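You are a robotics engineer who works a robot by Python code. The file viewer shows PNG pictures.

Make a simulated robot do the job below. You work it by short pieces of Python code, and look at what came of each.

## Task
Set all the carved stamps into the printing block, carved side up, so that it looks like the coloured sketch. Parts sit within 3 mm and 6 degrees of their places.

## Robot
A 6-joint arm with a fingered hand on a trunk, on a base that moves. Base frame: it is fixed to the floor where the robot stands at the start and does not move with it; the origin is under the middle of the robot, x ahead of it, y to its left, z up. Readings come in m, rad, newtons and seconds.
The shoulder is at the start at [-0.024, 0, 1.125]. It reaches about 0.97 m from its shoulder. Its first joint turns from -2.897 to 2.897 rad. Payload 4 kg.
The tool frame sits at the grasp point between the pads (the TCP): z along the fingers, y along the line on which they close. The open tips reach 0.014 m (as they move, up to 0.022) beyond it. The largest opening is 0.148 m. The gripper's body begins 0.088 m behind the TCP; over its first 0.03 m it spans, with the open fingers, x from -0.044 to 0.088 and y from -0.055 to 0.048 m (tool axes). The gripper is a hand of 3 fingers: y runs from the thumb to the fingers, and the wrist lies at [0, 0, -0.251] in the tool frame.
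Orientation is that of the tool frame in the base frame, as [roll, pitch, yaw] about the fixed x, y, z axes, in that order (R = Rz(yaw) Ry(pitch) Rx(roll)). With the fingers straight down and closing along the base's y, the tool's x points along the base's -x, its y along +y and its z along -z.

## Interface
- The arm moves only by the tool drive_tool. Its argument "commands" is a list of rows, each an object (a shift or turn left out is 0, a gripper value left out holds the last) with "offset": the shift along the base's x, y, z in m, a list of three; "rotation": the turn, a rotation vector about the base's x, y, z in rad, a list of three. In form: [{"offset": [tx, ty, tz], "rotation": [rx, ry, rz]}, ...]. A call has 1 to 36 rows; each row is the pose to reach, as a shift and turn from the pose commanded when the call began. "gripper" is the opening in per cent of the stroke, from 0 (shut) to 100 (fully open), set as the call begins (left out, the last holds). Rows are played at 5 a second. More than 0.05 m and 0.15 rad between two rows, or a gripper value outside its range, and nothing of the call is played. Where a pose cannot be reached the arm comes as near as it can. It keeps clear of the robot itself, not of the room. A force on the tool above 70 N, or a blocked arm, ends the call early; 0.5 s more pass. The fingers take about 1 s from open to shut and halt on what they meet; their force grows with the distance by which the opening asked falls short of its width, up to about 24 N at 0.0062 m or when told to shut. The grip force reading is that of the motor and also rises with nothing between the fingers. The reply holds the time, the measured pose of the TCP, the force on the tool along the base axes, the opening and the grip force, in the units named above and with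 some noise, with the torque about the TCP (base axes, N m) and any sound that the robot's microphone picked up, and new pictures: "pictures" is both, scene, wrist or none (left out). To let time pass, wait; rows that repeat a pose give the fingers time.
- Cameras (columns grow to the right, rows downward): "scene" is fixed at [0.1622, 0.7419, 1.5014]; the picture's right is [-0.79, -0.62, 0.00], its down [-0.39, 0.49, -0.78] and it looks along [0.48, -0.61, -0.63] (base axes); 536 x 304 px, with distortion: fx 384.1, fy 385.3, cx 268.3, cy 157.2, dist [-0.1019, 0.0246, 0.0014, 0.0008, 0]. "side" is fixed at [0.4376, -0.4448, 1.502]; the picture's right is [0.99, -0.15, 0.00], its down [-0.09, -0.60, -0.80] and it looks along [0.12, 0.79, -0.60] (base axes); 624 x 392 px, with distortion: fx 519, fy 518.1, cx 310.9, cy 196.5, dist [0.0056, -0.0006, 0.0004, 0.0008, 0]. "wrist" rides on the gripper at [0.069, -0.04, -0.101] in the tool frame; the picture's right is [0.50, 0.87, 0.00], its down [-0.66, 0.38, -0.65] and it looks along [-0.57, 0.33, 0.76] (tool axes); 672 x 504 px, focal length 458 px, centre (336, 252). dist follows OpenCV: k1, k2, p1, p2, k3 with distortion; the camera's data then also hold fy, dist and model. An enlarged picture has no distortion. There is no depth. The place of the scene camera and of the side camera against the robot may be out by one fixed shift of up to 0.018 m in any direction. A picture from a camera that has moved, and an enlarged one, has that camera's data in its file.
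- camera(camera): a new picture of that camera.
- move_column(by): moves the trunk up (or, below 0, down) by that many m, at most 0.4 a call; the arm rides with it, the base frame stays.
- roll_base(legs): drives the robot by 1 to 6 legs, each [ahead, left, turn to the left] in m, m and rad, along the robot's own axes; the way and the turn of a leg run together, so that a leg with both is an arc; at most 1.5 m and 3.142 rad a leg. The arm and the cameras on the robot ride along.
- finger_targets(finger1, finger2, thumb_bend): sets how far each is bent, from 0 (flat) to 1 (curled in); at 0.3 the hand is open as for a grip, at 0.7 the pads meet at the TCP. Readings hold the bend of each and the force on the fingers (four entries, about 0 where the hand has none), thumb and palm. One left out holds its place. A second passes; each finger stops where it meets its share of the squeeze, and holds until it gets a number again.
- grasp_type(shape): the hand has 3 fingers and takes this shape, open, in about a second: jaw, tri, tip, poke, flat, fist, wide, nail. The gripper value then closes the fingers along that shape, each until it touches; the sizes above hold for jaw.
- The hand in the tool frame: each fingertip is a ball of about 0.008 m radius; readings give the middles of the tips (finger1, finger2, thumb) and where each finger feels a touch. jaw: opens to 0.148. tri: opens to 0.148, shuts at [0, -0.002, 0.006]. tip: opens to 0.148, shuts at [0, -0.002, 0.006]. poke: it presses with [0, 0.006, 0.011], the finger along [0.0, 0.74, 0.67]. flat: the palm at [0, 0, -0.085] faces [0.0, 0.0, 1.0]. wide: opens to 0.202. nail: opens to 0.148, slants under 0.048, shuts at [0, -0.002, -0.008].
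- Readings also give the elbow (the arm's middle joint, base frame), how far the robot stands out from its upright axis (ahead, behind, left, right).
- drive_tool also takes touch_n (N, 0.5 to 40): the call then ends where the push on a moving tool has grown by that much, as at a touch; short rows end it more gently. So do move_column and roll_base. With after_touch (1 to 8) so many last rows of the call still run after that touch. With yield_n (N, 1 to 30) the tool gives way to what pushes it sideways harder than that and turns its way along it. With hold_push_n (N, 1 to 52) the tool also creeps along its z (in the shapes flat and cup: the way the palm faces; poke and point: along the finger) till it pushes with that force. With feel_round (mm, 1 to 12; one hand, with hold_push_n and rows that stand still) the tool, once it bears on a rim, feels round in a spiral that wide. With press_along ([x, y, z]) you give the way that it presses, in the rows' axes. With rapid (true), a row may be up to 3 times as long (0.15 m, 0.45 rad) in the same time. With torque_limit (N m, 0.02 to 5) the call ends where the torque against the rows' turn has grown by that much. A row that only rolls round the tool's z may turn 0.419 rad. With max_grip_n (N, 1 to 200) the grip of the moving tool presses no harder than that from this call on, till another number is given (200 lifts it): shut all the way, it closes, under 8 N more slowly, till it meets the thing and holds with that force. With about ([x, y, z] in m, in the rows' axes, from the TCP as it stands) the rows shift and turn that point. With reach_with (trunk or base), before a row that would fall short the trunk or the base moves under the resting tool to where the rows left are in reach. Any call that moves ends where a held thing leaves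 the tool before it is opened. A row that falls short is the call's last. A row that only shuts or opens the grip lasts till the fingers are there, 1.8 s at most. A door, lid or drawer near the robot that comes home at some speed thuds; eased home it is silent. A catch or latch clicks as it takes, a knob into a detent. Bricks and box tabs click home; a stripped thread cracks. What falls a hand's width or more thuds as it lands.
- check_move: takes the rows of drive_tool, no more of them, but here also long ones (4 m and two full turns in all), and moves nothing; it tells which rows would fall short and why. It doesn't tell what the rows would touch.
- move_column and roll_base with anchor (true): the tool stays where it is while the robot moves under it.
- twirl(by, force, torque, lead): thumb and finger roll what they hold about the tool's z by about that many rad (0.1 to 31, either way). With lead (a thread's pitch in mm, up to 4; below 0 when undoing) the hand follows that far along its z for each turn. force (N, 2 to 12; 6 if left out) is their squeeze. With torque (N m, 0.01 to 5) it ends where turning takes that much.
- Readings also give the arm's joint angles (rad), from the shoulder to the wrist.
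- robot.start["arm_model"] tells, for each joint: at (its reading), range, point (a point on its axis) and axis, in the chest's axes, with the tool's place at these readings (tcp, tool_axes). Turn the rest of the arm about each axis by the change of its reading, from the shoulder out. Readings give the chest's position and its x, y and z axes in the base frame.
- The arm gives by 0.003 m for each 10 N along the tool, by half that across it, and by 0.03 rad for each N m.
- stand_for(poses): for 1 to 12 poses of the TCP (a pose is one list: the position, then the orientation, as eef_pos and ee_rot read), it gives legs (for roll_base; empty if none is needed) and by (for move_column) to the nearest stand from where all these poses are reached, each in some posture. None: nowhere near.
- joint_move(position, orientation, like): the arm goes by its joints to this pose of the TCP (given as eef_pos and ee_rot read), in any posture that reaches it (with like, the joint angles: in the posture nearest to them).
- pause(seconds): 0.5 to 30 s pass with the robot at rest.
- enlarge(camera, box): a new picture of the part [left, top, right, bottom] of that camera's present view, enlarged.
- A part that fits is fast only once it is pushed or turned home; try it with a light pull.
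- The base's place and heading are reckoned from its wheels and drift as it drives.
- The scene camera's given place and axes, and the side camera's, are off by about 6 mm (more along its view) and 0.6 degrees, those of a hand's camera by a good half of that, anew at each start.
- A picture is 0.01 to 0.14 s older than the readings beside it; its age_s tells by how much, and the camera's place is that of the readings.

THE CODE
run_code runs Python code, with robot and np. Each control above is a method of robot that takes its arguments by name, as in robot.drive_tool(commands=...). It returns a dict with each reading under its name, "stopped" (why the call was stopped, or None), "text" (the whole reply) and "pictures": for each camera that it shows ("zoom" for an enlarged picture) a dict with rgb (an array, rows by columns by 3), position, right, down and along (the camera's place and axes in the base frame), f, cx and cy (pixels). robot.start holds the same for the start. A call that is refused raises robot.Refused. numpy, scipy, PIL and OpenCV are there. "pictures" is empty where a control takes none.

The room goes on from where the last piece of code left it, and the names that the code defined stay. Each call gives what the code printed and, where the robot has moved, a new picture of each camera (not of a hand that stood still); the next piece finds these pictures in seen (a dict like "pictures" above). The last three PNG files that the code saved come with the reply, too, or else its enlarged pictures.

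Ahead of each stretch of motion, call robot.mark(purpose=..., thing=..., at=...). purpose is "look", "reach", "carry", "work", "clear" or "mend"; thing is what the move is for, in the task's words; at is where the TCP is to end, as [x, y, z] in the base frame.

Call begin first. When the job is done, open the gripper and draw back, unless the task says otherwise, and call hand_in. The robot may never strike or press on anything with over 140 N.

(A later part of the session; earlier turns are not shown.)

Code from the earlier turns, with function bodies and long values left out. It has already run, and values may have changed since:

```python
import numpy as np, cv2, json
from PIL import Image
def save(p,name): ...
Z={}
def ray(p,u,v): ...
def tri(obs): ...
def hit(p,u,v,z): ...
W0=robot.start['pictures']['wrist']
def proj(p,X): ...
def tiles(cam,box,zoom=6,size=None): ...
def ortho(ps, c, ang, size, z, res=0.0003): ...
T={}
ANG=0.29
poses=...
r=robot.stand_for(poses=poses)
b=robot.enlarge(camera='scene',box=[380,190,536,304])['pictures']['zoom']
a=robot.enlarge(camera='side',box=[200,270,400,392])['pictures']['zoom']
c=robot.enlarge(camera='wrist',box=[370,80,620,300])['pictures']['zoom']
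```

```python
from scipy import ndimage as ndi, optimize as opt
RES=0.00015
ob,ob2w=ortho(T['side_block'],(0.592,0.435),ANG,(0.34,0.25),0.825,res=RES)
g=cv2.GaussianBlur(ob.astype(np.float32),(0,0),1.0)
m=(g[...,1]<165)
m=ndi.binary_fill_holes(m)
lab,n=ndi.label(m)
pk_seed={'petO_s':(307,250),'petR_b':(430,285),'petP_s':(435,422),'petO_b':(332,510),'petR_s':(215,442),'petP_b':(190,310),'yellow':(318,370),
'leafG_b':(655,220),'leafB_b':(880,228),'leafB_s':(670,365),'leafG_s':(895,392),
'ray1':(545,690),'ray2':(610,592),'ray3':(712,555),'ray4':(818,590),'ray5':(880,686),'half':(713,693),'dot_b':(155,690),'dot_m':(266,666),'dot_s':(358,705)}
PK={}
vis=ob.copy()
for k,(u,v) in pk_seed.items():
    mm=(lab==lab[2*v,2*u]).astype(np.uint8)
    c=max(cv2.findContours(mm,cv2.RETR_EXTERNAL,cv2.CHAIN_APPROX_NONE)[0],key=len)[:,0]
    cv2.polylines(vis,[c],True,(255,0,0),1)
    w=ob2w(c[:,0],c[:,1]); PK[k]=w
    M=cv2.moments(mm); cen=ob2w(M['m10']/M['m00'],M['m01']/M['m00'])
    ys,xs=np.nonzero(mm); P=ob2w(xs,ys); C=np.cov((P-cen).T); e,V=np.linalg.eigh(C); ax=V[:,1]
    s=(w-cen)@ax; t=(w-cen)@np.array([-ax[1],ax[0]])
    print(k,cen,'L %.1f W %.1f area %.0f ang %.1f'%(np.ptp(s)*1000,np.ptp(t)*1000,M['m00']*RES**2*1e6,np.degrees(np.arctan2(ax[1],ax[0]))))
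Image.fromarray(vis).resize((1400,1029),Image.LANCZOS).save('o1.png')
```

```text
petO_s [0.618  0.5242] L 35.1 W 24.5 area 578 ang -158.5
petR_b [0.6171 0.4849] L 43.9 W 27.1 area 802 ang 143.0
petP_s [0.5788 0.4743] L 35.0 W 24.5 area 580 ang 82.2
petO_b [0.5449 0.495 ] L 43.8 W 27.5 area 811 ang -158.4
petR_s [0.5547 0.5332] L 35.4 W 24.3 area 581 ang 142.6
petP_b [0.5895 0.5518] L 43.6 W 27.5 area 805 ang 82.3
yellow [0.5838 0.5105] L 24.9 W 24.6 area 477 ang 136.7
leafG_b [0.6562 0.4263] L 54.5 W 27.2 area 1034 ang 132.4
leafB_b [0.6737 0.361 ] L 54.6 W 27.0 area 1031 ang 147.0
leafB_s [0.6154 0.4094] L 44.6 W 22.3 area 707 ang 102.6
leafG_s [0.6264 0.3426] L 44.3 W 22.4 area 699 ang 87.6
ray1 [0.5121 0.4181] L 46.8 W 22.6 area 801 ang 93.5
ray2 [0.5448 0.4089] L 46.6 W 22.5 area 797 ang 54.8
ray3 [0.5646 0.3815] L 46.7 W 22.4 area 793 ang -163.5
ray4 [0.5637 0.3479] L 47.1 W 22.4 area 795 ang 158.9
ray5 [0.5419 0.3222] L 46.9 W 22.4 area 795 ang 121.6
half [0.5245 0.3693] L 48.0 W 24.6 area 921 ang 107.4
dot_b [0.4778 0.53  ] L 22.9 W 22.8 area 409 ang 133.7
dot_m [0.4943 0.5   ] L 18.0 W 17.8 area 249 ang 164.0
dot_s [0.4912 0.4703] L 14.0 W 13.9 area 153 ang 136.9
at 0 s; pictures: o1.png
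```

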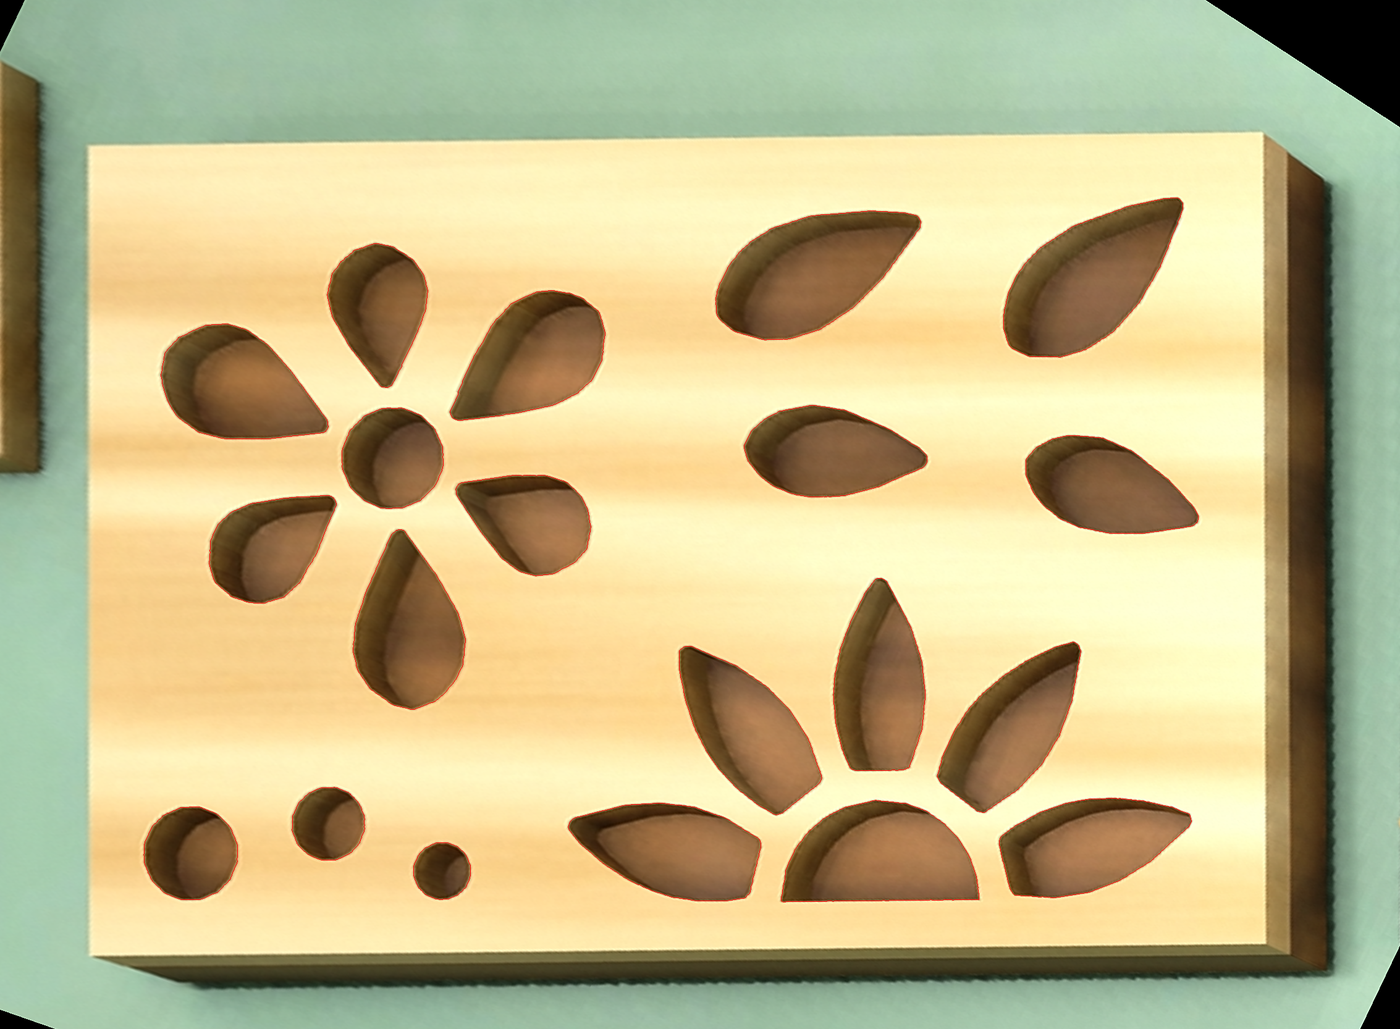

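```python
def R2(a): return np.array([[np.cos(a),-np.sin(a)],[np.sin(a),np.cos(a)]])
def pcent(P):
    x,y=P[:,0],P[:,1];x1,y1=np.roll(x,-1),np.roll(y,-1);c=x*y1-x1*y;A=c.sum()/2
    return np.array([((x+x1)*c).sum(),((y+y1)*c).sum()])/(6*A)
PH=np.radians(np.arange(-180,180,1.0))
def radial(P,c,a):
    Q=(P-c)@R2(a); return np.interp(PH,np.arctan2(Q[:,1],Q[:,0]),np.hypot(*Q.T),period=2*np.pi)
TYPE={k:('pet_s' if k.startswith('pet') and k.endswith('_s') else 'pet_b' if k.startswith('pet') else 'leaf_s' if k.startswith('leaf') and k.endswith('_s') else 'leaf_b' if k.startswith('leaf') else 'ray' if k.startswith('ray') else k) for k in PK}
ROUND=('yellow','dot_b','dot_m','dot_s')
POSE0={};RAD={}
for k,P in PK.items():
    c=pcent(P)
    if k in ROUND: a=0.0
    else:
        if k=='half': a0=ANG
        else:
            j=np.argmax(np.linalg.norm(P-c,axis=1)); a0=np.arctan2(*(P[j]-c)[::-1])
        f=lambda a:(lambda r:np.sum((r[1:]-r[1:][::-1])**2))(radial(P,c,a))
        aa=a0+np.radians(np.arange(-8,8,0.05)); a=aa[np.argmin([f(x) for x in aa])]
    POSE0[k]=np.array([*c,a]); RAD.setdefault(TYPE[k],[]).append(radial(P,c,a))
    print(k,c,round(np.degrees(a),2))
PT={}
for t,rs in RAD.items():
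    r=np.mean(rs,0); r[1:]=(r[1:]+r[1:][::-1])/2
    if t in ROUND: r[:]=r.mean()
    print(t,'spread mm',np.std(np.array(rs)-r)*1000)
    PT[t]=np.stack([r*np.cos(PH),r*np.sin(PH)],1)
def resample(P,n):
    Q=np.vstack([P,P[:1]]); s=np.r_[0,np.cumsum(np.linalg.norm(np.diff(Q,axis=0),axis=1))]; t=np.arange(n)*s[-1]/n
    return np.stack([np.interp(t,s,Q[:,0]),np.interp(t,s,Q[:,1])],1)
from scipy.spatial import HalfspaceIntersection, ConvexHull
def shrink(P,d):
    ph=np.radians(np.arange(0,360,2.0)); N=np.stack([np.cos(ph),np.sin(ph)],1); h=(P@N.T).max(0)-d
    V=HalfspaceIntersection(np.c_[N,-h],np.zeros(2)).intersections; V=V[ConvexHull(V).vertices]
    return resample(V,160)
def normals(P):
    t=np.roll(P,-1,0)-np.roll(P,1,0); t/=np.linalg.norm(t,axis=1)[:,None]; return np.stack([t[:,1],-t[:,0]],1)
ST={t:shrink(P,0.001) for t,P in PT.items()}
PT={t:resample(P,160) for t,P in PT.items()}
# stamps on the tray, seeds from the side and scene maps (centre px, tip px)
_,w3=ortho(T['side_tray'][:1],(0.70,0.15),ANG,(0.32,0.32),0.832)
_,w2=ortho(T['scene_tray'][:1],(0.70,0.165),ANG,(0.32,0.32),0.832)
seed={'petP_s':((188,192),(188,132),(241,130),(240,67)),'leafG_b':((375,243),(460,188),(432,185),(519,129)),'petO_s':((563,260),(567,200),(630,203),(630,141)),
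'petR_b':((730,255),(772,317),(800,202),(838,272)),'petR_s':((173,382),(112,382),(226,326),(160,325)),'leafB_b':((437,448),(527,414),(490,396),(586,363)),
'ray3':((672,470),(622,401),(738,420),(685,349)),'leafG_s':((817,457),(829,536),(884,408),(895,488)),'ray1':((215,560),(140,517),(262,512),(189,463)),
'half':((464,602),(464,556),(521,555),(521,507)),'leafB_s':((768,668),(804,739),(830,627),(868,696)),'ray4':((912,712),(915,626),(982,668),(984,583)),
'ray2':((561,742),(564,826),(622,700),(618,786)),'dot_m':((178,724),None,(226,680),None),'petP_b':((337,795),(335,720),(388,750),(386,675)),
'petO_b':((182,865),(110,869),(233,823),(155,826)),'dot_s':((417,919),None,(470,883),None),'yellow':((533,912),None,(589,876),None),'ray5':((758,885),(811,951),(826,848),(876,917)),
'dot_b':(None,None,(1012,172),None)}
def P3(P2,z): return np.c_[P2,np.full(len(P2),z)]
def sample(ps,X):
    # colour at 3D points from the best tile; nan outside
    sh=X.shape[:-1]; X=X.reshape(-1,3); out=np.full((len(X),3),np.nan); best=np.full(len(X),0.0)
    for p in ps:
        uv=proj(p,X); H,W=p['rgb'].shape[:2]
        m=np.minimum(np.minimum(uv[:,0],W-1-uv[:,0]),np.minimum(uv[:,1],H-1-uv[:,1])); s=m>best
        if s.any():
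            if '_f' not in p: p['_f']=cv2.GaussianBlur(p['rgb'].astype(np.float32),(0,0),0.7)
            out[s]=np.stack([ndi.map_coordinates(p['_f'][...,c],[uv[s,1],uv[s,0]],order=1) for c in range(3)],1); best[s]=m[s]
    return out.reshape(*sh,3)
def edges(ps,P,N,z,rng,step=0.00005,prior=None):
    s=np.arange(-rng,rng+1e-9,step); X=P[:,None]+N[:,None]*s[None,:,None]
    C=sample(ps,np.concatenate([X,np.full(X.shape[:2]+(1,),z)],-1))
    ok=~np.isnan(C).any((1,2)); C=np.nan_to_num(C)
    G=np.linalg.norm(ndi.gaussian_filter1d(C,0.00012/step,axis=1,order=1,mode='nearest'),axis=2)/step*0.001
    Gw=G*np.exp(-(s/(prior or rng*1.5))**2/2)
    j=Gw.argmax(1); ok&=(j>1)&(j<len(s)-2)
    return s[j],G[np.arange(len(j)),j],ok
def fit2d(ps,tpl,pose,z,rngs=(0.0015,0.001,0.0007,0.0005),rot=True,grow=True,gmin=25):
    pose=np.array(pose,float); d=0.0; N0=normals(tpl)
    for rng in rngs:
        Rm=R2(pose[2]); N=N0@Rm.T; L=tpl@Rm.T; P=L+pose[:2]+N*d
        e,G,ok=edges(ps,P,N,z,rng); ok&=G>gmin
        J=np.c_[N,(L[:,0]*N[:,1]-L[:,1]*N[:,0])*rot,np.ones(len(N))*grow][ok]; e=e[ok]; w=np.ones(len(e))
        for it in range(10):
            x=np.linalg.lstsq(J*w[:,None],e*w,rcond=None)[0]; r=e-J@x; w=1/np.sqrt(1+(r/0.00015)**2)
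        pose+=x[:3]; d+=x[3]
    return pose,d,np.median(abs(r)),int((abs(r)<0.0003).sum())
SP={'side':{},'scene':{}}
for k,s in seed.items():
    for cam,w,c,t in(('side',w3,s[0],s[1]),('scene',w2,s[2],s[3])):
        if c is None: continue
        c=w(*c); a=0 if t is None else np.arctan2(*(w(*t)-c)[::-1])
        if t is not None: c=w(*t)-ST[TYPE[k]][:,0].max()*np.array([np.cos(a),np.sin(a)])
        p,d,r,n=fit2d(T[cam+'_tray'],ST[TYPE[k]],[*c,a],0.832,rot=k not in ROUND)
        SP[cam][k]=p; print(cam,k,p[:2],'%.1f deg grow %.2f res %.2f n %d'%(np.degrees(p[2]),d*1000,r*1000,n))
def draw(ps,c,size,z,polys,name,res=0.0003,ang=ANG):
    im,_=ortho(ps,c,ang,size,z,res); h,w=im.shape[:2]
    up=np.array([np.cos(ang),np.sin(ang)]); rt=np.array([np.sin(ang),-np.cos(ang)])
    for P in polys:
        q=np.stack([(P[:,:2]-np.array(c)[:2])@rt/res+w/2,-(P[:,:2]-np.array(c)[:2])@up/res+h/2],1)
        for a in q[::2]: cv2.circle(im,(int(a[0]*16),int(a[1]*16)),10,(0,0,0) if False else (255,0,255),-1,cv2.LINE_AA,4)
    if name: Image.fromarray(im).save(name)
    return im
def place(tpl,p): return tpl@R2(p[2]).T+np.array(p[:2])
draw(T['side_tray'],(0.70,0.15),(0.32,0.32),0.832,[place(ST[TYPE[k]],p) for k,p in SP['side'].items()],'o3.png')
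draw(T['scene_tray'],(0.70,0.165),(0.32,0.32),0.832,[place(ST[TYPE[k]],p) for k,p in SP['scene'].items()],'o2.png');
```

```text
petO_s [0.618  0.5242] -158.2
petR_b [0.6171 0.4849] 143.15
petP_s [0.5788 0.4743] 82.19
petO_b [0.5449 0.495 ] 21.73
petR_s [0.5547 0.5332] -37.5
petP_b [0.5895 0.5518] -97.59
yellow [0.5838 0.5105] 0.0
leafG_b [0.6562 0.4263] -47.61
leafB_b [0.6737 0.361 ] -32.84
leafB_s [0.6154 0.4095] -77.37
leafG_s [0.6264 0.3427] -92.4
ray1 [0.5121 0.4181] 93.39
ray2 [0.5448 0.4088] 54.8
ray3 [0.5646 0.3815] 16.5
ray4 [0.5637 0.3479] -21.14
ray5 [0.5419 0.3222] -58.53
half [0.5246 0.3693] 17.27
dot_b [0.4778 0.53  ] 0.0
dot_m [0.4943 0.5   ] 0.0
dot_s [0.4912 0.4703] 0.0
pet_s spread mm 0.08487630201767443
pet_b spread mm 0.09970046319016944
yellow spread mm 0.10150461405383501
leaf_b spread mm 0.08294302875447424
leaf_s spread mm 0.08458564757981314
ray spread mm 0.09440236949878092
half spread mm 0.0669896975807729
dot_b spread mm 0.08730811884281034
dot_m spread mm 0.08263236885143783
dot_s spread mm 0.05340473098674226
side petP_s [0.7677 0.2777] 18.6 deg grow 0.72 res 0.05 n 159
scene petP_s [0.7898 0.2836] 17.0 deg grow 1.04 res 0.06 n 157
side leafG_b [0.7706 0.2205] -42.3 deg grow 0.66 res 0.05 n 159
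scene leafG_b [0.7921 0.2246] -42.8 deg grow 1.10 res 0.05 n 158
side petO_s [0.7802 0.1641] 14.6 deg grow 0.71 res 0.05 n 155
scene petO_s [0.8047 0.1662] 18.4 deg grow -0.45 res 0.12 n 117
side petR_b [0.7983 0.1158] -132.9 deg grow -0.44 res 0.21 n 106
scene petR_b [0.8185 0.1161] -139.9 deg grow 1.06 res 0.03 n 160
side petR_s [0.7123 0.2656] 104.4 deg grow 0.64 res 0.05 n 148
scene petR_s [0.7324 0.2715] 104.5 deg grow 0.99 res 0.05 n 159
side leafB_b [0.7169 0.1859] -54.9 deg grow 0.64 res 0.05 n 159
scene leafB_b [0.7364 0.1894] -55.1 deg grow 1.10 res 0.05 n 157
side ray3 [0.7297 0.1157] 52.3 deg grow 0.60 res 0.05 n 153
scene ray3 [0.7517 0.1181] 55.9 deg grow -0.27 res 0.08 n 122
side leafG_s [0.7466 0.0751] -155.7 deg grow 0.59 res 0.05 n 158
scene leafG_s [0.7665 0.0749] -156.5 deg grow 0.98 res 0.04 n 160
side ray1 [0.6643 0.2394] 75.1 deg grow 0.60 res 0.05 n 156
scene ray1 [0.6827 0.2449] 74.8 deg grow 1.08 res 0.05 n 160
side half [0.6747 0.1637] 16.7 deg grow 0.63 res 0.05 n 158
scene half [0.693  0.1669] 16.2 deg grow 1.05 res 0.05 n 153
side leafB_s [0.6809 0.0709] -137.5 deg grow 0.62 res 0.05 n 148
scene leafB_s [0.6986 0.0712] -137.9 deg grow 0.98 res 0.05 n 146
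side ray4 [0.6813 0.0256] 16.2 deg grow 0.65 res 0.04 n 157
scene ray4 [0.6986 0.0245] 15.5 deg grow 1.15 res 0.04 n 160
side ray2 [0.643 0.124] -162.1 deg grow 0.64 res 0.05 n 159
scene ray2 [0.6576 0.1244] -167.1 deg grow -0.32 res 0.11 n 123
side dot_m [0.6145 0.2354] 0.0 deg grow 0.51 res 0.05 n 151
scene dot_m [0.6316 0.241 ] 0.0 deg grow 0.77 res 0.05 n 153
side petP_b [0.6068 0.1834] 18.9 deg grow 0.68 res 0.05 n 159
scene petP_b [0.6231 0.1878] 18.1 deg grow 1.09 res 0.05 n 159
side petO_b [0.5752 0.2206] 109.5 deg grow 0.64 res 0.05 n 154
scene petO_b [0.5911 0.2262] 109.3 deg grow 1.04 res 0.06 n 155
side dot_s [0.5787 0.1501] 0.0 deg grow 0.47 res 0.05 n 150
scene dot_s [0.5944 0.1518] 0.0 deg grow -0.37 res 0.15 n 94
side yellow [0.5906 0.1172] 0.0 deg grow 0.73 res 0.05 n 154
scene yellow [0.6059 0.1199] 0.0 deg grow 1.06 res 0.05 n 158
side ray5 [0.619  0.0541] -127.7 deg grow 0.66 res 0.05 n 156
scene ray5 [0.6347 0.0546] -128.3 deg grow 1.07 res 0.05 n 158
scene dot_b [0.8447 0.0584] 0.0 deg grow 0.85 res 0.05 n 155
at 0 s; pictures: o3.png, o2.png
```

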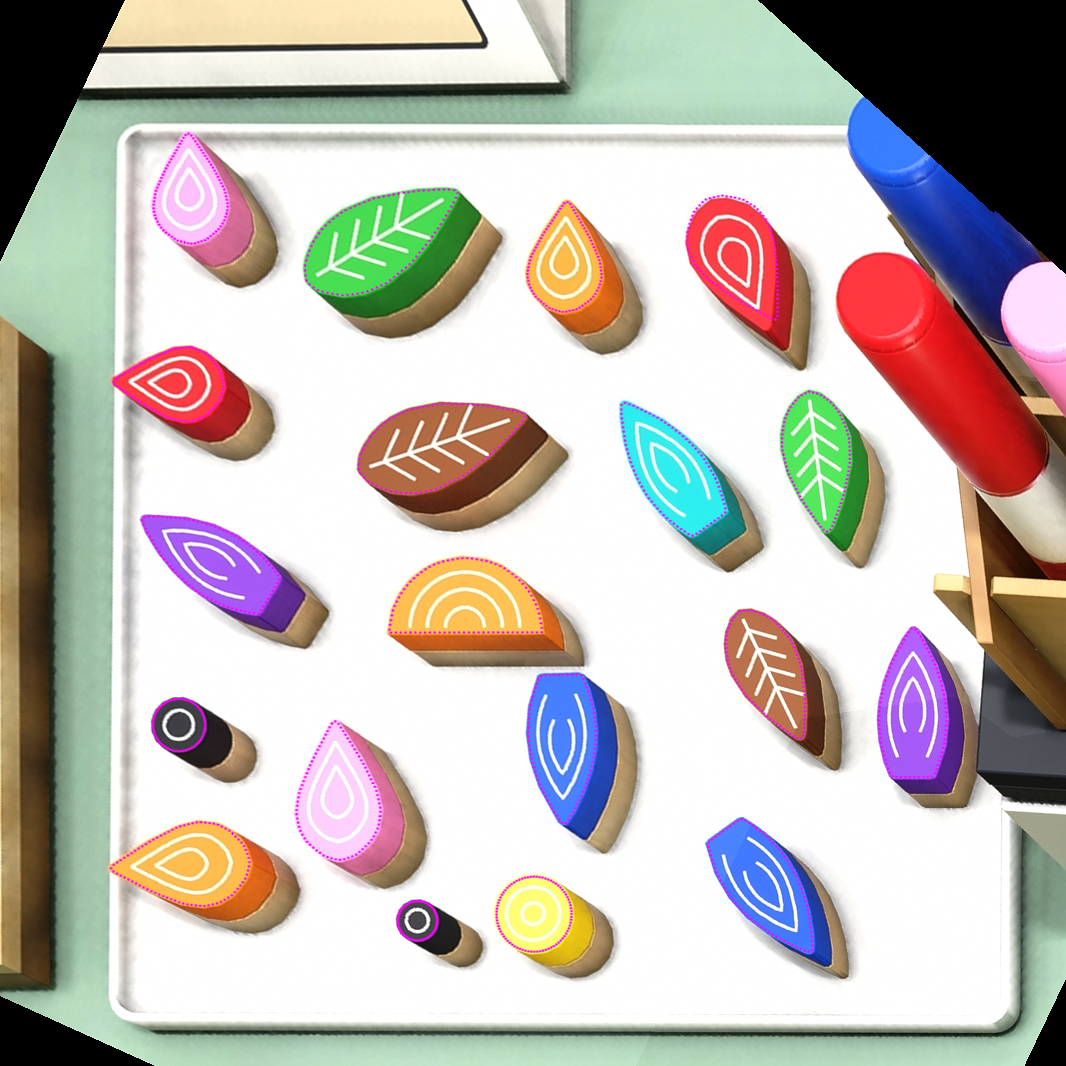

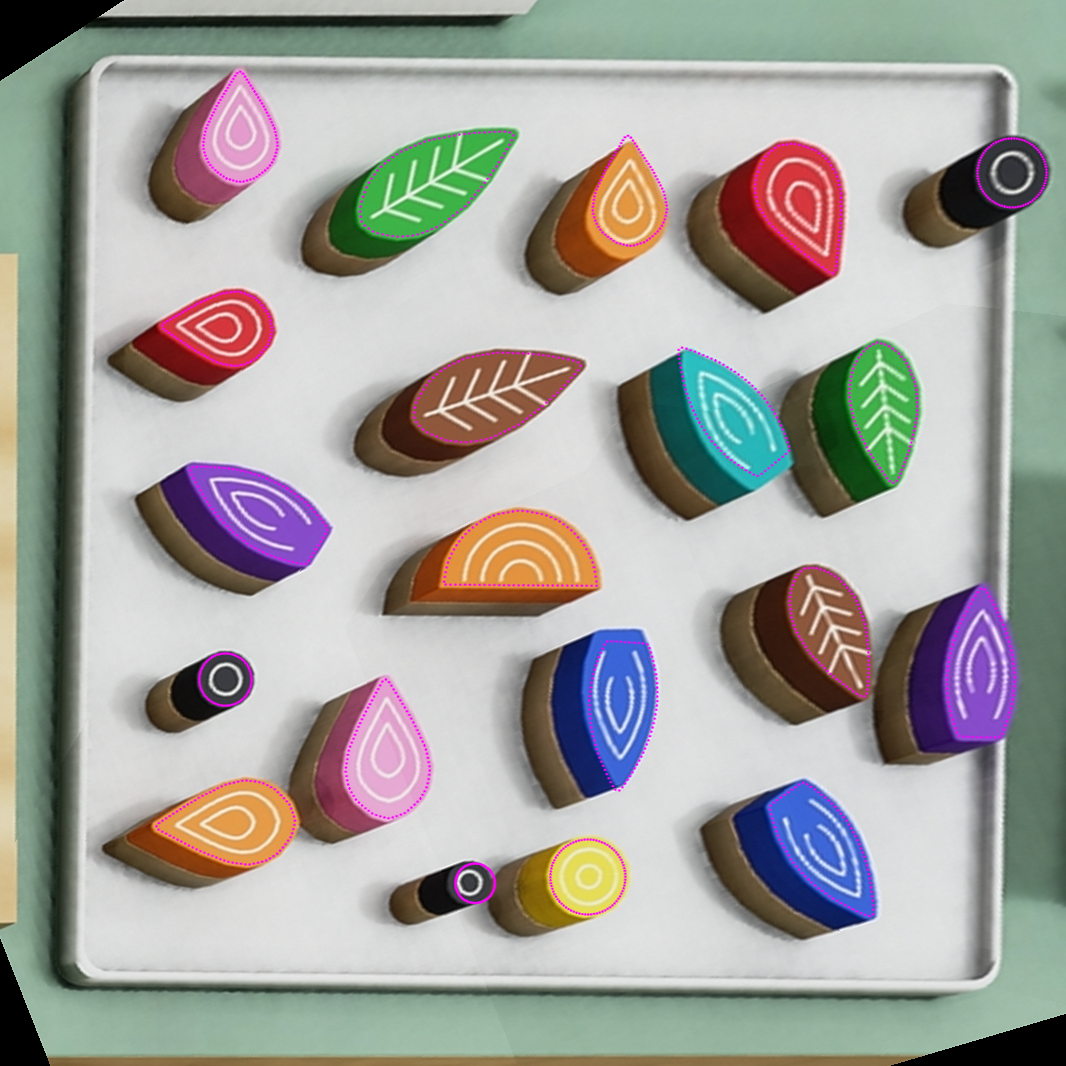

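```python
def grow(P,d): return shrink(P,-d)
ST={t:shrink(P,0.00036) for t,P in PT.items()}
def fitbest(ps,tpl,pose,z,rot=True,dxy=0.0015,dth=0.05,**kw):
    best=None
    for dx,dy,da in [(0,0,0),(1,0,0),(-1,0,0),(0,1,0),(0,-1,0)]+([(0,0,1),(0,0,-1)] if rot else []):
        try: r=fit2d(ps,tpl,np.array(pose)+[dx*dxy,dy*dxy,da*dth],z,rot=rot,**kw)
        except Exception as e: continue
        if best is None or r[3]>best[3]: best=r
        if best[3]>145: break
    return best
A=np.array([np.r_[SP['side'][k][:2],1] for k in ['petP_s','leafG_b','petR_s','leafG_s','ray4','ray5','petO_b','yellow']]);B=np.array([SP['scene'][k][:2] for k in ['petP_s','leafG_b','petR_s','leafG_s','ray4','ray5','petO_b','yellow']])
M=np.linalg.lstsq(A,B,rcond=None)[0]; Mi=np.linalg.lstsq(np.c_[B,np.ones(len(B))],A[:,:2],rcond=None)[0]
SP['side']['petR_b']=np.r_[np.r_[SP['scene']['petR_b'][:2],1]@Mi,SP['scene']['petR_b'][2]]
for k in ['petO_s','ray3','ray2','dot_s']: SP['scene'][k]=np.r_[np.r_[SP['side'][k][:2],1]@M,SP['side'][k][2]]
for cam in SP:
    gs=[]
    for k in SP[cam]:
        p,d,r,n=fitbest(T[cam+'_tray'],ST[TYPE[k]],SP[cam][k],0.832,rot=k not in ROUND); SP[cam][k]=p; gs.append((round(d*1000,2),n))
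    print(cam,gs)
BP={'side':{},'scene':{}}
gs=[]
for k in POSE0:
    p,d,r,n=fitbest(T['side_block'],PT[TYPE[k]],POSE0[k],0.825,rot=k not in ROUND,rngs=(0.0008,0.0006,0.0005)); BP['side'][k]=p; gs.append((round(d*1000,2),n))
print('side pockets',gs)
q=hit(Z['s_block'],214,229.5,0.825)[:2]-BP['side']['yellow'][:2]; print(q)
gs=[]
for k in POSE0:
    if k=='dot_b': continue
    g0=np.r_[BP['side'][k][:2],1]@M; g0=g0-np.r_[BP['side']['yellow'][:2],1]@M+BP['side']['yellow'][:2]+q
    p,d,r,n=fitbest(T['scene_block'],PT[TYPE[k]],np.r_[g0,POSE0[k][2]],0.825,rot=k not in ROUND,rngs=(0.003,0.002,0.001,0.0006,0.0005)); BP['scene'][k]=p; gs.append((k,round(d*1000,2),n))
print('scene pockets',gs)
```

```text
side [(np.float64(0.09), 159), (np.float64(0.03), 158), (np.float64(0.08), 155), (np.float64(-0.04), 153), (np.float64(0.0), 148), (np.float64(0.01), 158), (np.float64(-0.03), 153), (np.float64(-0.04), 157), (np.float64(-0.03), 156), (np.float64(0.0), 156), (np.float64(-0.01), 155), (np.float64(0.02), 158), (np.float64(0.0), 159), (np.float64(-0.12), 151), (np.float64(0.05), 159), (np.float64(0.0), 156), (np.float64(-0.16), 154), (np.float64(0.1), 156), (np.float64(0.02), 156)]
scene [(np.float64(0.41), 156), (np.float64(0.48), 159), (np.float64(0.41), 157), (np.float64(0.44), 159), (np.float64(0.36), 158), (np.float64(0.48), 157), (np.float64(0.47), 159), (np.float64(0.37), 158), (np.float64(0.45), 160), (np.float64(0.42), 153), (np.float64(0.36), 148), (np.float64(0.51), 160), (np.float64(0.4), 159), (np.float64(0.13), 153), (np.float64(0.45), 159), (np.float64(0.42), 155), (np.float64(0.04), 135), (np.float64(0.42), 157), (np.float64(0.45), 158), (np.float64(0.22), 154)]
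side pockets [(np.float64(-0.01), 160), (np.float64(0.02), 160), (np.float64(0.02), 160), (np.float64(0.01), 160), (np.float64(0.02), 160), (np.float64(-0.0), 160), (np.float64(0.03), 160), (np.float64(0.04), 160), (np.float64(0.06), 160), (np.float64(0.06), 160), (np.float64(0.01), 160), (np.float64(0.06), 160), (np.float64(0.06), 160), (np.float64(0.04), 160), (np.float64(0.07), 160), (np.float64(0.06), 160), (np.float64(0.06), 160), (np.float64(-0.05), 160), (np.float64(-0.01), 160), (np.float64(-0.07), 160)]
[0.0195 0.0085]
scene pockets [('petO_s', np.float64(0.42), 160), ('petR_b', np.float64(0.47), 158), ('petP_s', np.float64(0.41), 160), ('petO_b', np.float64(0.44), 160), ('petR_s', np.float64(0.4), 160), ('petP_b', np.float64(0.45), 160), ('yellow', np.float64(0.42), 160), ('leafG_b', np.float64(0.58), 160), ('leafB_b', np.float64(0.52), 160), ('leafB_s', np.float64(0.43), 160), ('leafG_s', np.float64(0.41), 160), ('ray1', np.float64(0.47), 160), ('ray2', np.float64(0.46), 160), ('ray3', np.float64(0.44), 160), ('ray4', np.float64(0.49), 160), ('ray5', np.float64(0.48), 159), ('half', np.float64(0.46), 160), ('dot_m', np.float64(0.27), 160), ('dot_s', np.float64(0.15), 160)]
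at 0 s; pictures: none, as the robot has not moved
```

```python
S=Z['s_sketch']
print('red top',tri([(Z['tray'],490,213),(S,938/2,31/2)]))
print('blue top',tri([(Z['tray'],548,192),(S,905/2,24/2)]))
print('sketch top right',tri([(Z['sketch'],524,137),(S,444/2,19/2)]))
print('sketch top left',tri([(Z['sketch'],284,5),(S,61/2,267/2)]))
print('sketch bot right',tri([(Z['sketch'],352,377),(S,631/2,293/2)]))
print('sketch bot left',tri([(Z['sketch'],169,204),(S,369/2,592/2)]))
print('box corner top',tri([(Z['tray'],343,340),(S,957/2,186/2)]))
print('box bottom',hit(Z['s_tray'],908/2,130/2,0.81),hit(Z['s_tray'],689/2,72/2,0.81))
print('pen rack red',hit(robot.start['pictures']['side'],318,147,0.82),hit(robot.start['pictures']['side'],297,158,0.82),hit(robot.start['pictures']['side'],328,150,0.82))
a=robot.enlarge(camera='side',box=[190,45,360,175])['pictures']['zoom']; save(a,'f1.png')
b=robot.enlarge(camera='scene',box=[185,35,355,150])['pictures']['zoom']; Image.fromarray(b['rgb']).resize((1072,612),Image.LANCZOS).save('f2.png'); Z['s_rack']=b; Z['pens']=a
a,_=ortho(T['side_sketch'][:1],(0.7,0.1),0,(0.01,0.01),0.8)
```

```text
red top (array([ 0.6976, -0.0775,  1.0325]), [np.float64(7.2), np.float64(7.2)])
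blue top (array([ 0.7316, -0.0699,  1.0331]), [np.float64(6.2), np.float64(6.2)])
sketch top right (array([0.9931, 0.2488, 1.075 ]), [np.float64(9.8), np.float64(9.8)])
sketch top left (array([0.8832, 0.61  , 1.0726]), [np.float64(11.1), np.float64(11.1)])
sketch bot right (array([0.8526, 0.2048, 0.8167]), [np.float64(7.9), np.float64(7.9)])
sketch bot left (array([0.7431, 0.5643, 0.8147]), [np.float64(10.2), np.float64(10.2)])
box corner top (array([ 0.6464, -0.0495,  0.8947]), [np.float64(7.5), np.float64(7.5)])
box bottom [ 0.6576 -0.054   0.81  ] [ 0.7765 -0.0255  0.81  ]
pen rack red [0.6261 0.6466 0.82  ] [0.5676 0.6046 0.82  ] [0.6482 0.6289 0.82  ]
at 0 s; pictures: f1.png, f2.png
```

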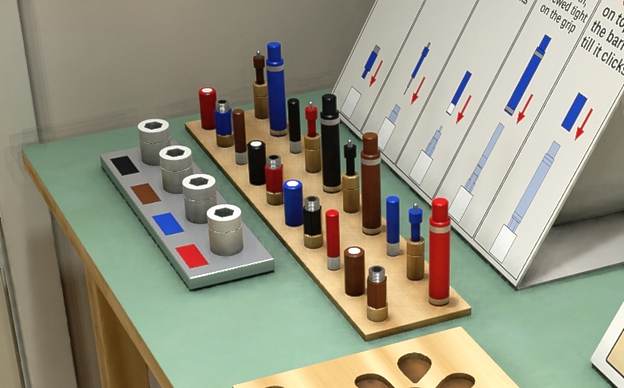

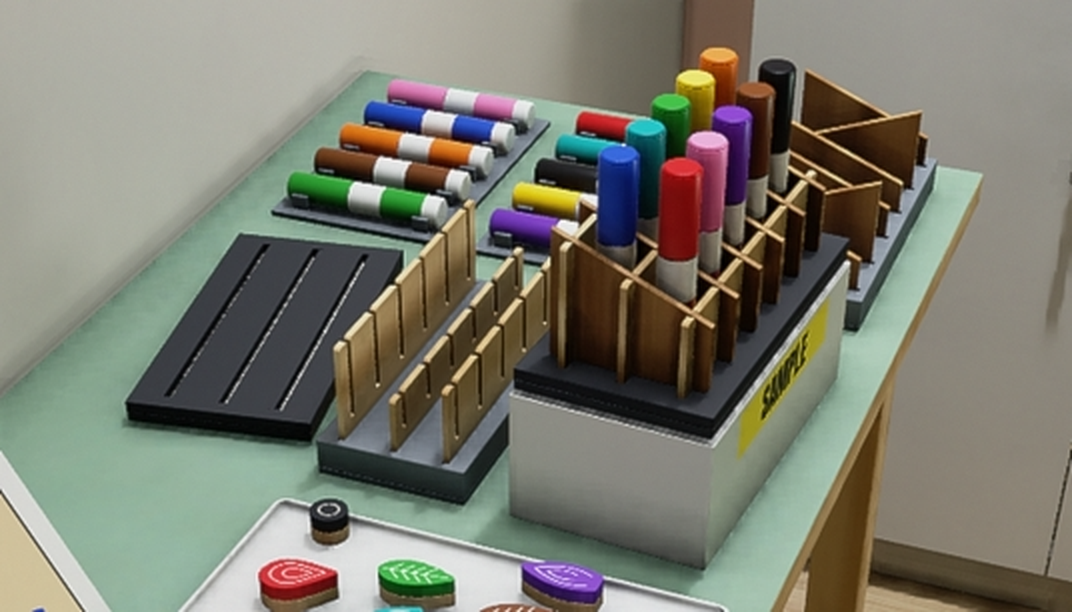

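```python
robot.mark(purpose='reach',thing='carved stamps on the tray',at=[0.587,0.06,1.09])
r=robot.roll_base(legs=[[0.25,0.035,0.29]])
print(r['text'])
```

```text
time_s: 2.2
eef_pos: [0.5915, 0.0628, 1.0913]
ee_rot: [3.141, 0.001, -2.841]
contact_force: [0.9, 0.5, -0.2]
torque: [-0.01, 0.05, 0.0]
width: 0.1477
finger_force: 0.0
shape: jaw
bend: [0.3, 0.3, 0.3]
finger forces: [0.0, 0.0, 0.0, 0.1, 0.0, 0.0]
fingertips: [[0.0712, 0.0407, 0.0059], [-0.071, 0.0415, 0.0068], [0.0003, -0.0816, 0.0069]]
joint angles: [0.332, -0.073, 0.0, 2.091, 0.051, 1.0, -1.929]
elbow: [0.2792, 0.076, 1.4985]
trunk travel left (down, up): [-0.275, 0.042]
robot x, y, heading: [0.2438, 0.0684, 0.303]
stands out: [0.411, 0.278, 0.341, 0.26]
chest position: [0.1944, 0.0555, 1.1291]
chest axes: [[0.9469, 0.2929, -0.1327], [-0.2956, 0.9553, 0.0], [0.1268, 0.0392, 0.9912]]
at 2 s; pictures: scene, wrist, side
```

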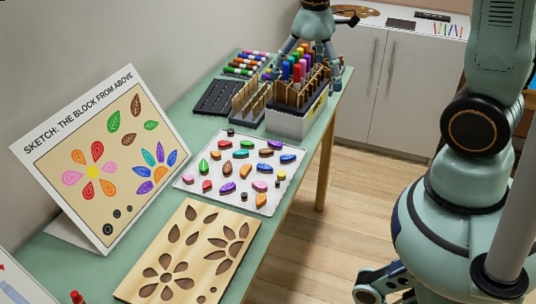

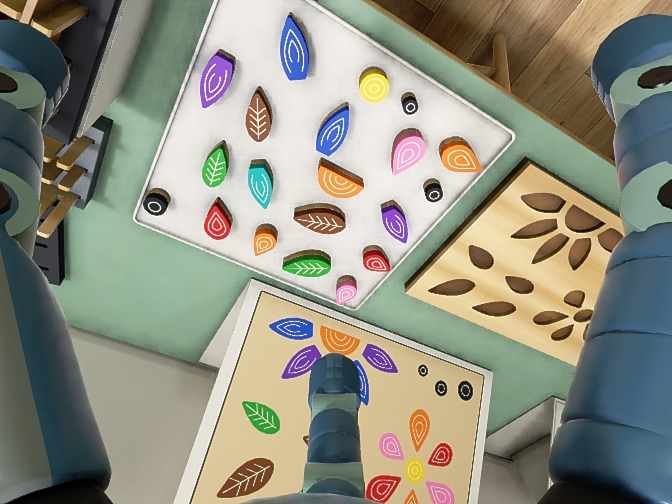

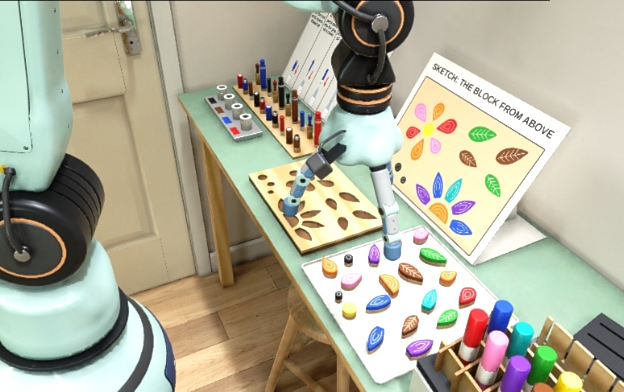

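```python
R1=r
for k,p in seen.items(): print(k,{a:(b if a!='rgb' else b.shape) for a,b in p.items()})
T['w1']=tiles('wrist',[130,0,640,380],zoom=3)
print([ (np.round(p['position'],4),np.round(p['along'],4),p['f'],p['cx'],p['cy']) for p in T['w1'][:3]])
W1=seen['wrist']
# test of the pixel convention: same stamps in the full picture and in enlargements
seedw={'yellow':(373,88),'dot_s':(409,106),'dot_m':(433,193),'dot_b':(155,204)}
for k,(u,v) in seedw.items():
    c=hit(W1,u,v,0.832); print(k,c[:2],c[:2]-SP['scene'][k][:2])
off=np.mean([hit(W1,*seedw[k],0.832)[:2]-SP['side'][k][:2] for k in ['yellow','dot_s','dot_m']],0);print(off)
draw(T['w1'],(0.68,0.28),(0.6,0.36),0.832,[place(ST[TYPE[k]],p+np.r_[off,0]) for k,p in SP['side'].items()],'o1.png',res=0.0004);
```

```text
scene {'position': array([0.1622, 0.7419, 1.5014]), 'right': array([-0.7867, -0.6173,  0.    ]), 'down': array([-0.3877,  0.494 , -0.7782]), 'along': array([ 0.4804, -0.6122, -0.628 ]), 'f': 384.1, 'cx': 268.3, 'cy': 157.2, 'fy': 385.3, 'dist': array([-0.1019,  0.0246,  0.0014,  0.0008,  0.    ]), 'model': 'radial', 'age_s': 0.086, 'rgb': (304, 536, 3)}
wrist {'position': array([0.5382, 0.0049, 1.193 ]), 'right': array([-0.7347,  0.6785, -0.0011]), 'down': array([0.5127, 0.5561, 0.6541]), 'along': array([ 0.4444,  0.48  , -0.7564]), 'f': 457.9, 'cx': 336.0, 'cy': 252.0, 'age_s': 0.042, 'rgb': (504, 672, 3)}
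side {'position': array([ 0.4376, -0.4448,  1.502 ]), 'right': array([ 0.988 , -0.1544,  0.    ]), 'down': array([-0.0931, -0.5957, -0.7978]), 'along': array([ 0.1232,  0.7882, -0.603 ]), 'f': 519.0, 'cx': 310.9, 'cy': 196.5, 'fy': 518.1, 'dist': array([ 0.0056, -0.0006,  0.0004,  0.0008,  0.    ]), 'model': 'radial', 'age_s': 0.043, 'rgb': (392, 624, 3)}
[(array([0.5382, 0.0049, 1.193 ]), array([ 0.4444,  0.48  , -0.7564]), 1373.6, 618.0, 756.0), (array([0.5382, 0.0049, 1.193 ]), array([ 0.4444,  0.48  , -0.7564]), 1373.6, 618.0, 438.0), (array([0.5382, 0.0049, 1.193 ]), array([ 0.4444,  0.48  , -0.7564]), 1373.6, 618.0, 120.0)]
yellow [0.6116 0.1272] [0.0057 0.0073]
dot_s [0.5995 0.1586] [0.0054 0.0051]
dot_m [0.6338 0.2419] [0.0022 0.0009]
dot_b [0.8364 0.0721] [-0.0083  0.0137]
[0.0203 0.0083]
at 2 s; pictures: o1.png
```

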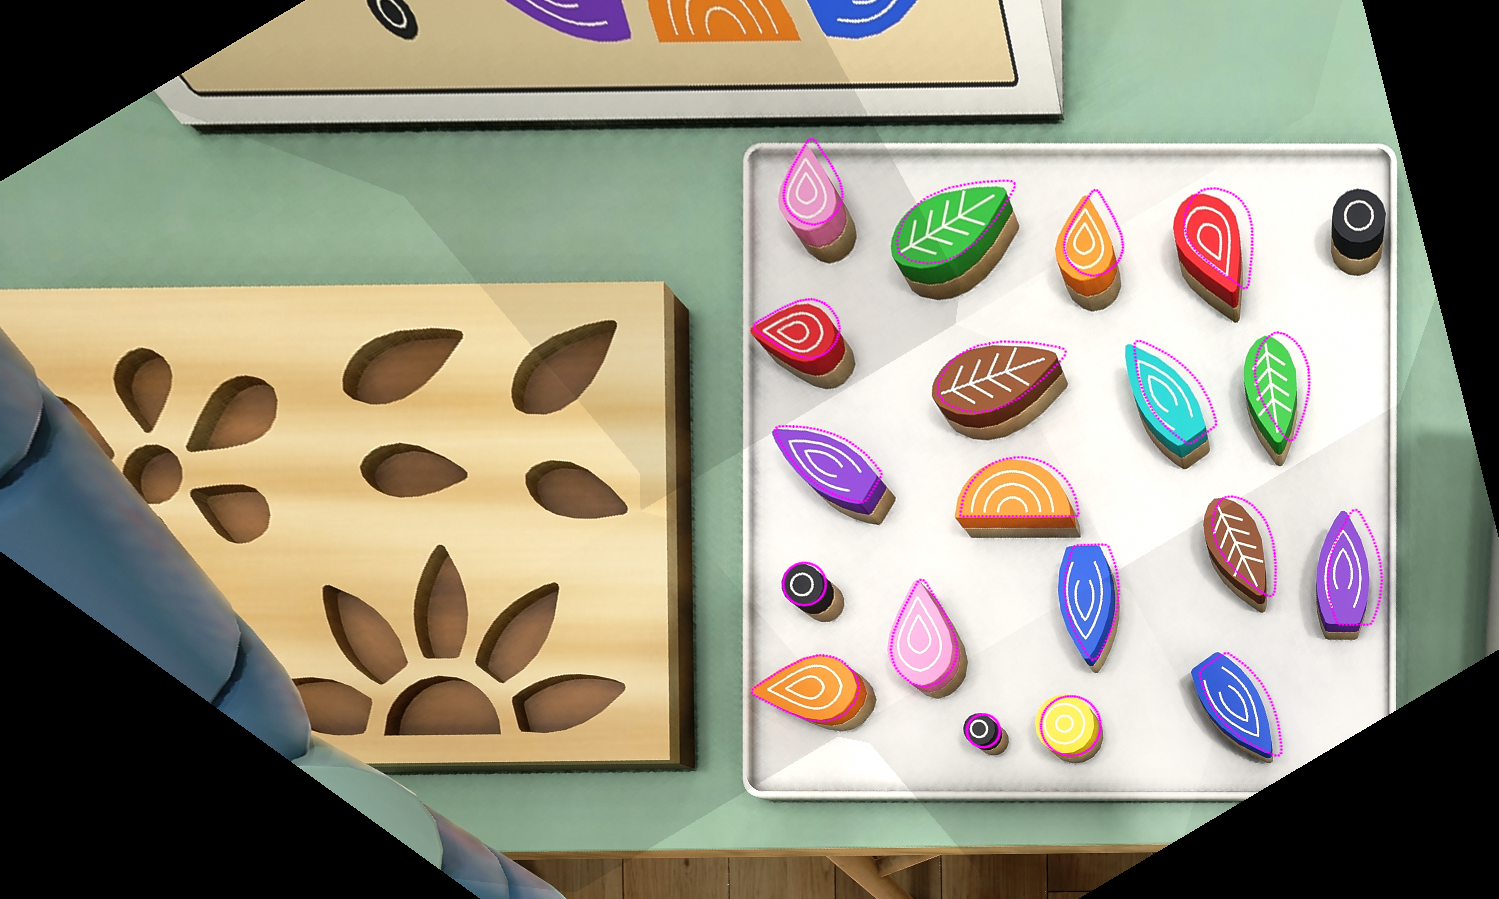

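```python
from scipy.spatial.transform import Rotation as Rot
def proj(p,X):
    X=np.asarray(X,float)-p['position']
    z=X@p['along']; x=(X@p['right'])/z; y=(X@p['down'])/z
    if 'dist' in p:
        k1,k2,p1,p2,k3=p['dist']; r2=x*x+y*y; s=1+k1*r2+k2*r2*r2+k3*r2**3
        x,y=x*s+2*p1*x*y+p2*(r2+2*x*x), y*s+p1*(r2+2*y*y)+2*p2*x*y
    return np.stack([p['cx']-0.5+p['f']*x,p['cy']-0.5+p.get('fy',p['f'])*y],-1)
def camR(p):
    M=np.stack([p['right'],p['down'],p['along']],1); U,_,Vt=np.linalg.svd(M); return U@Vt
def setpose(ps,o,Rm):
    out=[]
    for p in ps:
        if '_f' not in p: p['_f']=cv2.GaussianBlur(p['rgb'].astype(np.float32),(0,0),0.7)
        q=dict(p); q['position']=o; q['right'],q['down'],q['along']=Rm.T; out.append(q)
    return out
def corr(o,Rm,d): return o+Rm@d[:3],Rm@Rot.from_rotvec(d[3:]).as_matrix()
V={}
def addview(name,cam,ps): V[name]=dict(cam=cam,ps=ps,o=np.array(ps[0]['position']),R=camR(ps[0]),d=np.zeros(6),obs={})
CAL={'side':np.zeros(6),'scene':np.zeros(6),'wrist':np.zeros(6)}
def vpose(v):
    o,Rm=corr(v['o'],v['R'],CAL[v['cam']]); return corr(o,Rm,v['d'])
def vps(v): return setpose(v['ps'],*vpose(v))
addview('side','side',T['side_block']+T['side_tray']); addview('scene','scene',T['scene_block']+T['scene_tray']); addview('w1','wrist',T['w1'])
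ZS,ZB=0.832,0.825
def record(v,key,pose,z):
    o,Rm=vpose(v); X=(np.r_[pose[:2],z]-o)@Rm; X2=(np.r_[pose[:2]+0.02*np.array([np.cos(pose[2]),np.sin(pose[2])]),z]-o)@Rm
    v['obs'][key]=(X[:2]/X[2],X2[:2]/X2[2])
for cam in('side','scene'):
    ps=vps(V[cam])
    for k,p in SP[cam].items():
        q,d,r,n=fitbest(ps,ST[TYPE[k]],p,ZS,rot=k not in ROUND,rngs=(0.0008,0.0006,0.0005))
        if n>140: record(V[cam],('s',k),q,ZS)
    for k,p in BP[cam].items():
        q,d,r,n=fitbest(ps,PT[TYPE[k]],p,ZB,rot=k not in ROUND,rngs=(0.0008,0.0006,0.0005))
        if n>140: record(V[cam],('p',k),q,ZB)
ps=vps(V['w1'])
for k,(u,v) in seedw.items():
    q,d,r,n=fitbest(ps,ST[TYPE[k]],np.r_[hit(W1,u,v,ZS)[:2],0],ZS,rot=False); print(k,q,d,n); record(V['w1'],('s',k),q,ZS)
OBJ={('s',k):p.copy() for k,p in SP['side'].items()}; OBJ[('s','dot_b')]=SP['scene']['dot_b'].copy(); OBJ.update({('p',k):p.copy() for k,p in BP['side'].items()})
def BA(verbose=True,sig=(0.0003,0.001)):
    global ZS,ZB
    keys=list(OBJ); wv=[n for n in V if V[n]['cam']=='wrist']; idx={k:i for i,k in enumerate(keys)}
    x0=np.r_[ZS,ZB,CAL['side'],CAL['scene'],CAL['wrist'],np.concatenate([V[n]['d'] for n in wv]),np.concatenate([OBJ[k][:2] for k in keys])]
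    n0=20+6*len(wv)
    pre={n:(np.array([idx[k] for k in v['obs']]),np.array([k[0]=='s' for k in v['obs']]),np.array([o[0] for o in v['obs'].values()])) for n,v in V.items() if v['obs']}
    def res(x,split=False):
        cal={'side':x[2:8],'scene':x[8:14],'wrist':x[14:20]}; P=x[n0:].reshape(-1,2); out={}
        for n,(ii,ss,ob) in pre.items():
            v=V[n]; o,Rm=corr(v['o'],v['R'],cal[v['cam']])
            if n in wv: j=20+6*wv.index(n); o,Rm=corr(o,Rm,x[j:j+6])
            X=(np.c_[P[ii],np.where(ss,x[0],x[1])]-o)@Rm
            out[n]=((X[:,:2]-ob*X[:,2:])/0.0001).ravel()
        if split: return out
        pr=[x[2:5]/0.02,x[5:8]/0.02,x[8:11]/0.02,x[11:14]/0.02,x[14:17]/0.003,x[17:20]/0.006]
        for i in range(len(wv)): pr+= [x[20+6*i:23+6*i]/sig[0],x[23+6*i:26+6*i]/sig[1]]
        return np.concatenate(list(out.values())+pr)
    s=opt.least_squares(res,x0,x_scale=0.001,loss='soft_l1',f_scale=2.0); x=s.x
    ZS,ZB=x[:2]; CAL['side'],CAL['scene'],CAL['wrist']=x[2:8],x[8:14],x[14:20]
    for i,n in enumerate(wv): V[n]['d']=x[20+6*i:26+6*i]
    for k,p in zip(keys,x[n0:].reshape(-1,2)):
        OBJ[k][:2]=p; z=ZS if k[0]=='s' else ZB; an=[]
        for n,v in V.items():
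            if k in v['obs']:
                o,Rm=vpose(v); Q=[]
                for ob in v['obs'][k]:
                    d=Rm@np.r_[ob,1]; Q.append(o+d*(z-o[2])/d[2])
                an.append(np.arctan2(*(Q[1]-Q[0])[1::-1]))
        if an and k[1] not in ROUND: OBJ[k][2]=an[0]+np.median((np.array(an)-an[0]+np.pi)%(2*np.pi)-np.pi)
    if verbose:
        C=np.sqrt(np.diag(np.linalg.pinv(s.jac.T@s.jac)))
        print('ZS %.4f ZB %.4f +-%.4f'%(ZS,ZB,C[0])); print({c:np.round(d*1000,1) for c,d in CAL.items()}); print('wrist sd',np.round(C[14:20]*1000,2))
        for n,r in res(x,True).items(): print(' ',n,len(r)//2,'rms mm %.3f max %.2f'%(np.sqrt(np.mean(r**2))*0.1,abs(r).max()*0.1),np.round(V[n]['d']*1000,2))
def observe(name,keys=None,rngs=(0.002,0.0012,0.0007,0.0005),nmin=135,verbose=False):
    v=V[name]; ps=vps(v); got=[]
    for k in (keys or OBJ):
        z=ZS if k[0]=='s' else ZB; tpl=(ST if k[0]=='s' else PT)[TYPE[k[1]]]
        if np.isnan(sample(ps,P3(place(tpl,OBJ[k]),z))).any(1).mean()>0.1: continue
        r=fitbest(ps,tpl,OBJ[k],z,rot=k[1] not in ROUND,rngs=rngs,dxy=rngs[0]*0.75)
        if r is None: continue
        q,d,e,n=r
        if verbose: print(k,np.round((q-OBJ[k])*1000,2),round(d*1000,2),n)
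        if n>=nmin and abs(d)<0.0006: record(v,k,q,z); got.append(k)
        else: v['obs'].pop(k,None)
    return got
BA(); print(len(observe('w1'))); BA()
```

```text
yellow [0.611  0.1283 0.    ] -0.00017811365408554927 158
dot_s [0.5992 0.1605 0.    ] -0.0002640544353281 155
dot_m [0.6343 0.2449 0.    ] -0.0002431298372785996 154
dot_b [0.8395 0.0736 0.    ] -0.00030729162861959654 154
ZS 0.8178 ZB 0.8138 +-0.0084
{'side': array([17. ,  1.2,  5.9,  4.8,  0.1, -4.1]), 'scene': array([-7. ,  9.5,  8.3, -5.4, -6.1, -8.8]), 'wrist': array([ 0.3, -0.1, -0.6,  3.2, -0.1,  1.6])}
wrist sd [2.95 2.94 2.97 4.22 3.91 4.28]
  side 39 rms mm 0.032 max 0.08 [0. 0. 0. 0. 0. 0.]
  scene 38 rms mm 0.033 max 0.09 [0. 0. 0. 0. 0. 0.]
  w1 4 rms mm 0.011 max 0.02 [ 0.   -0.   -0.01  0.09 -0.    0.04]
numpy/_core/fromnumeric.py:3860: RuntimeWarning: Mean of empty slice.
  return _methods._mean(a, axis=axis, dtype=dtype,
numpy/_core/_methods.py:144: RuntimeWarning: invalid value encountered in scalar divide
  ret = ret.dtype.type(ret / rcount)
32
ZS 0.8194 ZB 0.8155 +-0.0083
{'side': array([16.8,  0.3,  7.9,  4.9,  0.6, -3.9]), 'scene': array([-7.4,  8.3, 10.1, -5.6, -5.8, -8.6]), 'wrist': array([ 0.3, -0.1, -0.6,  1.2,  0.4,  1.8])}
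wrist sd [2.95 2.94 2.97 1.3  3.64 4.17]
  side 39 rms mm 0.034 max 0.08 [0. 0. 0. 0. 0. 0.]
  scene 38 rms mm 0.036 max 0.11 [0. 0. 0. 0. 0. 0.]
  w1 32 rms mm 0.026 max 0.07 [ 0.   -0.   -0.01  0.03  0.01  0.05]
at 2 s; pictures: none, as the robot has not moved
```

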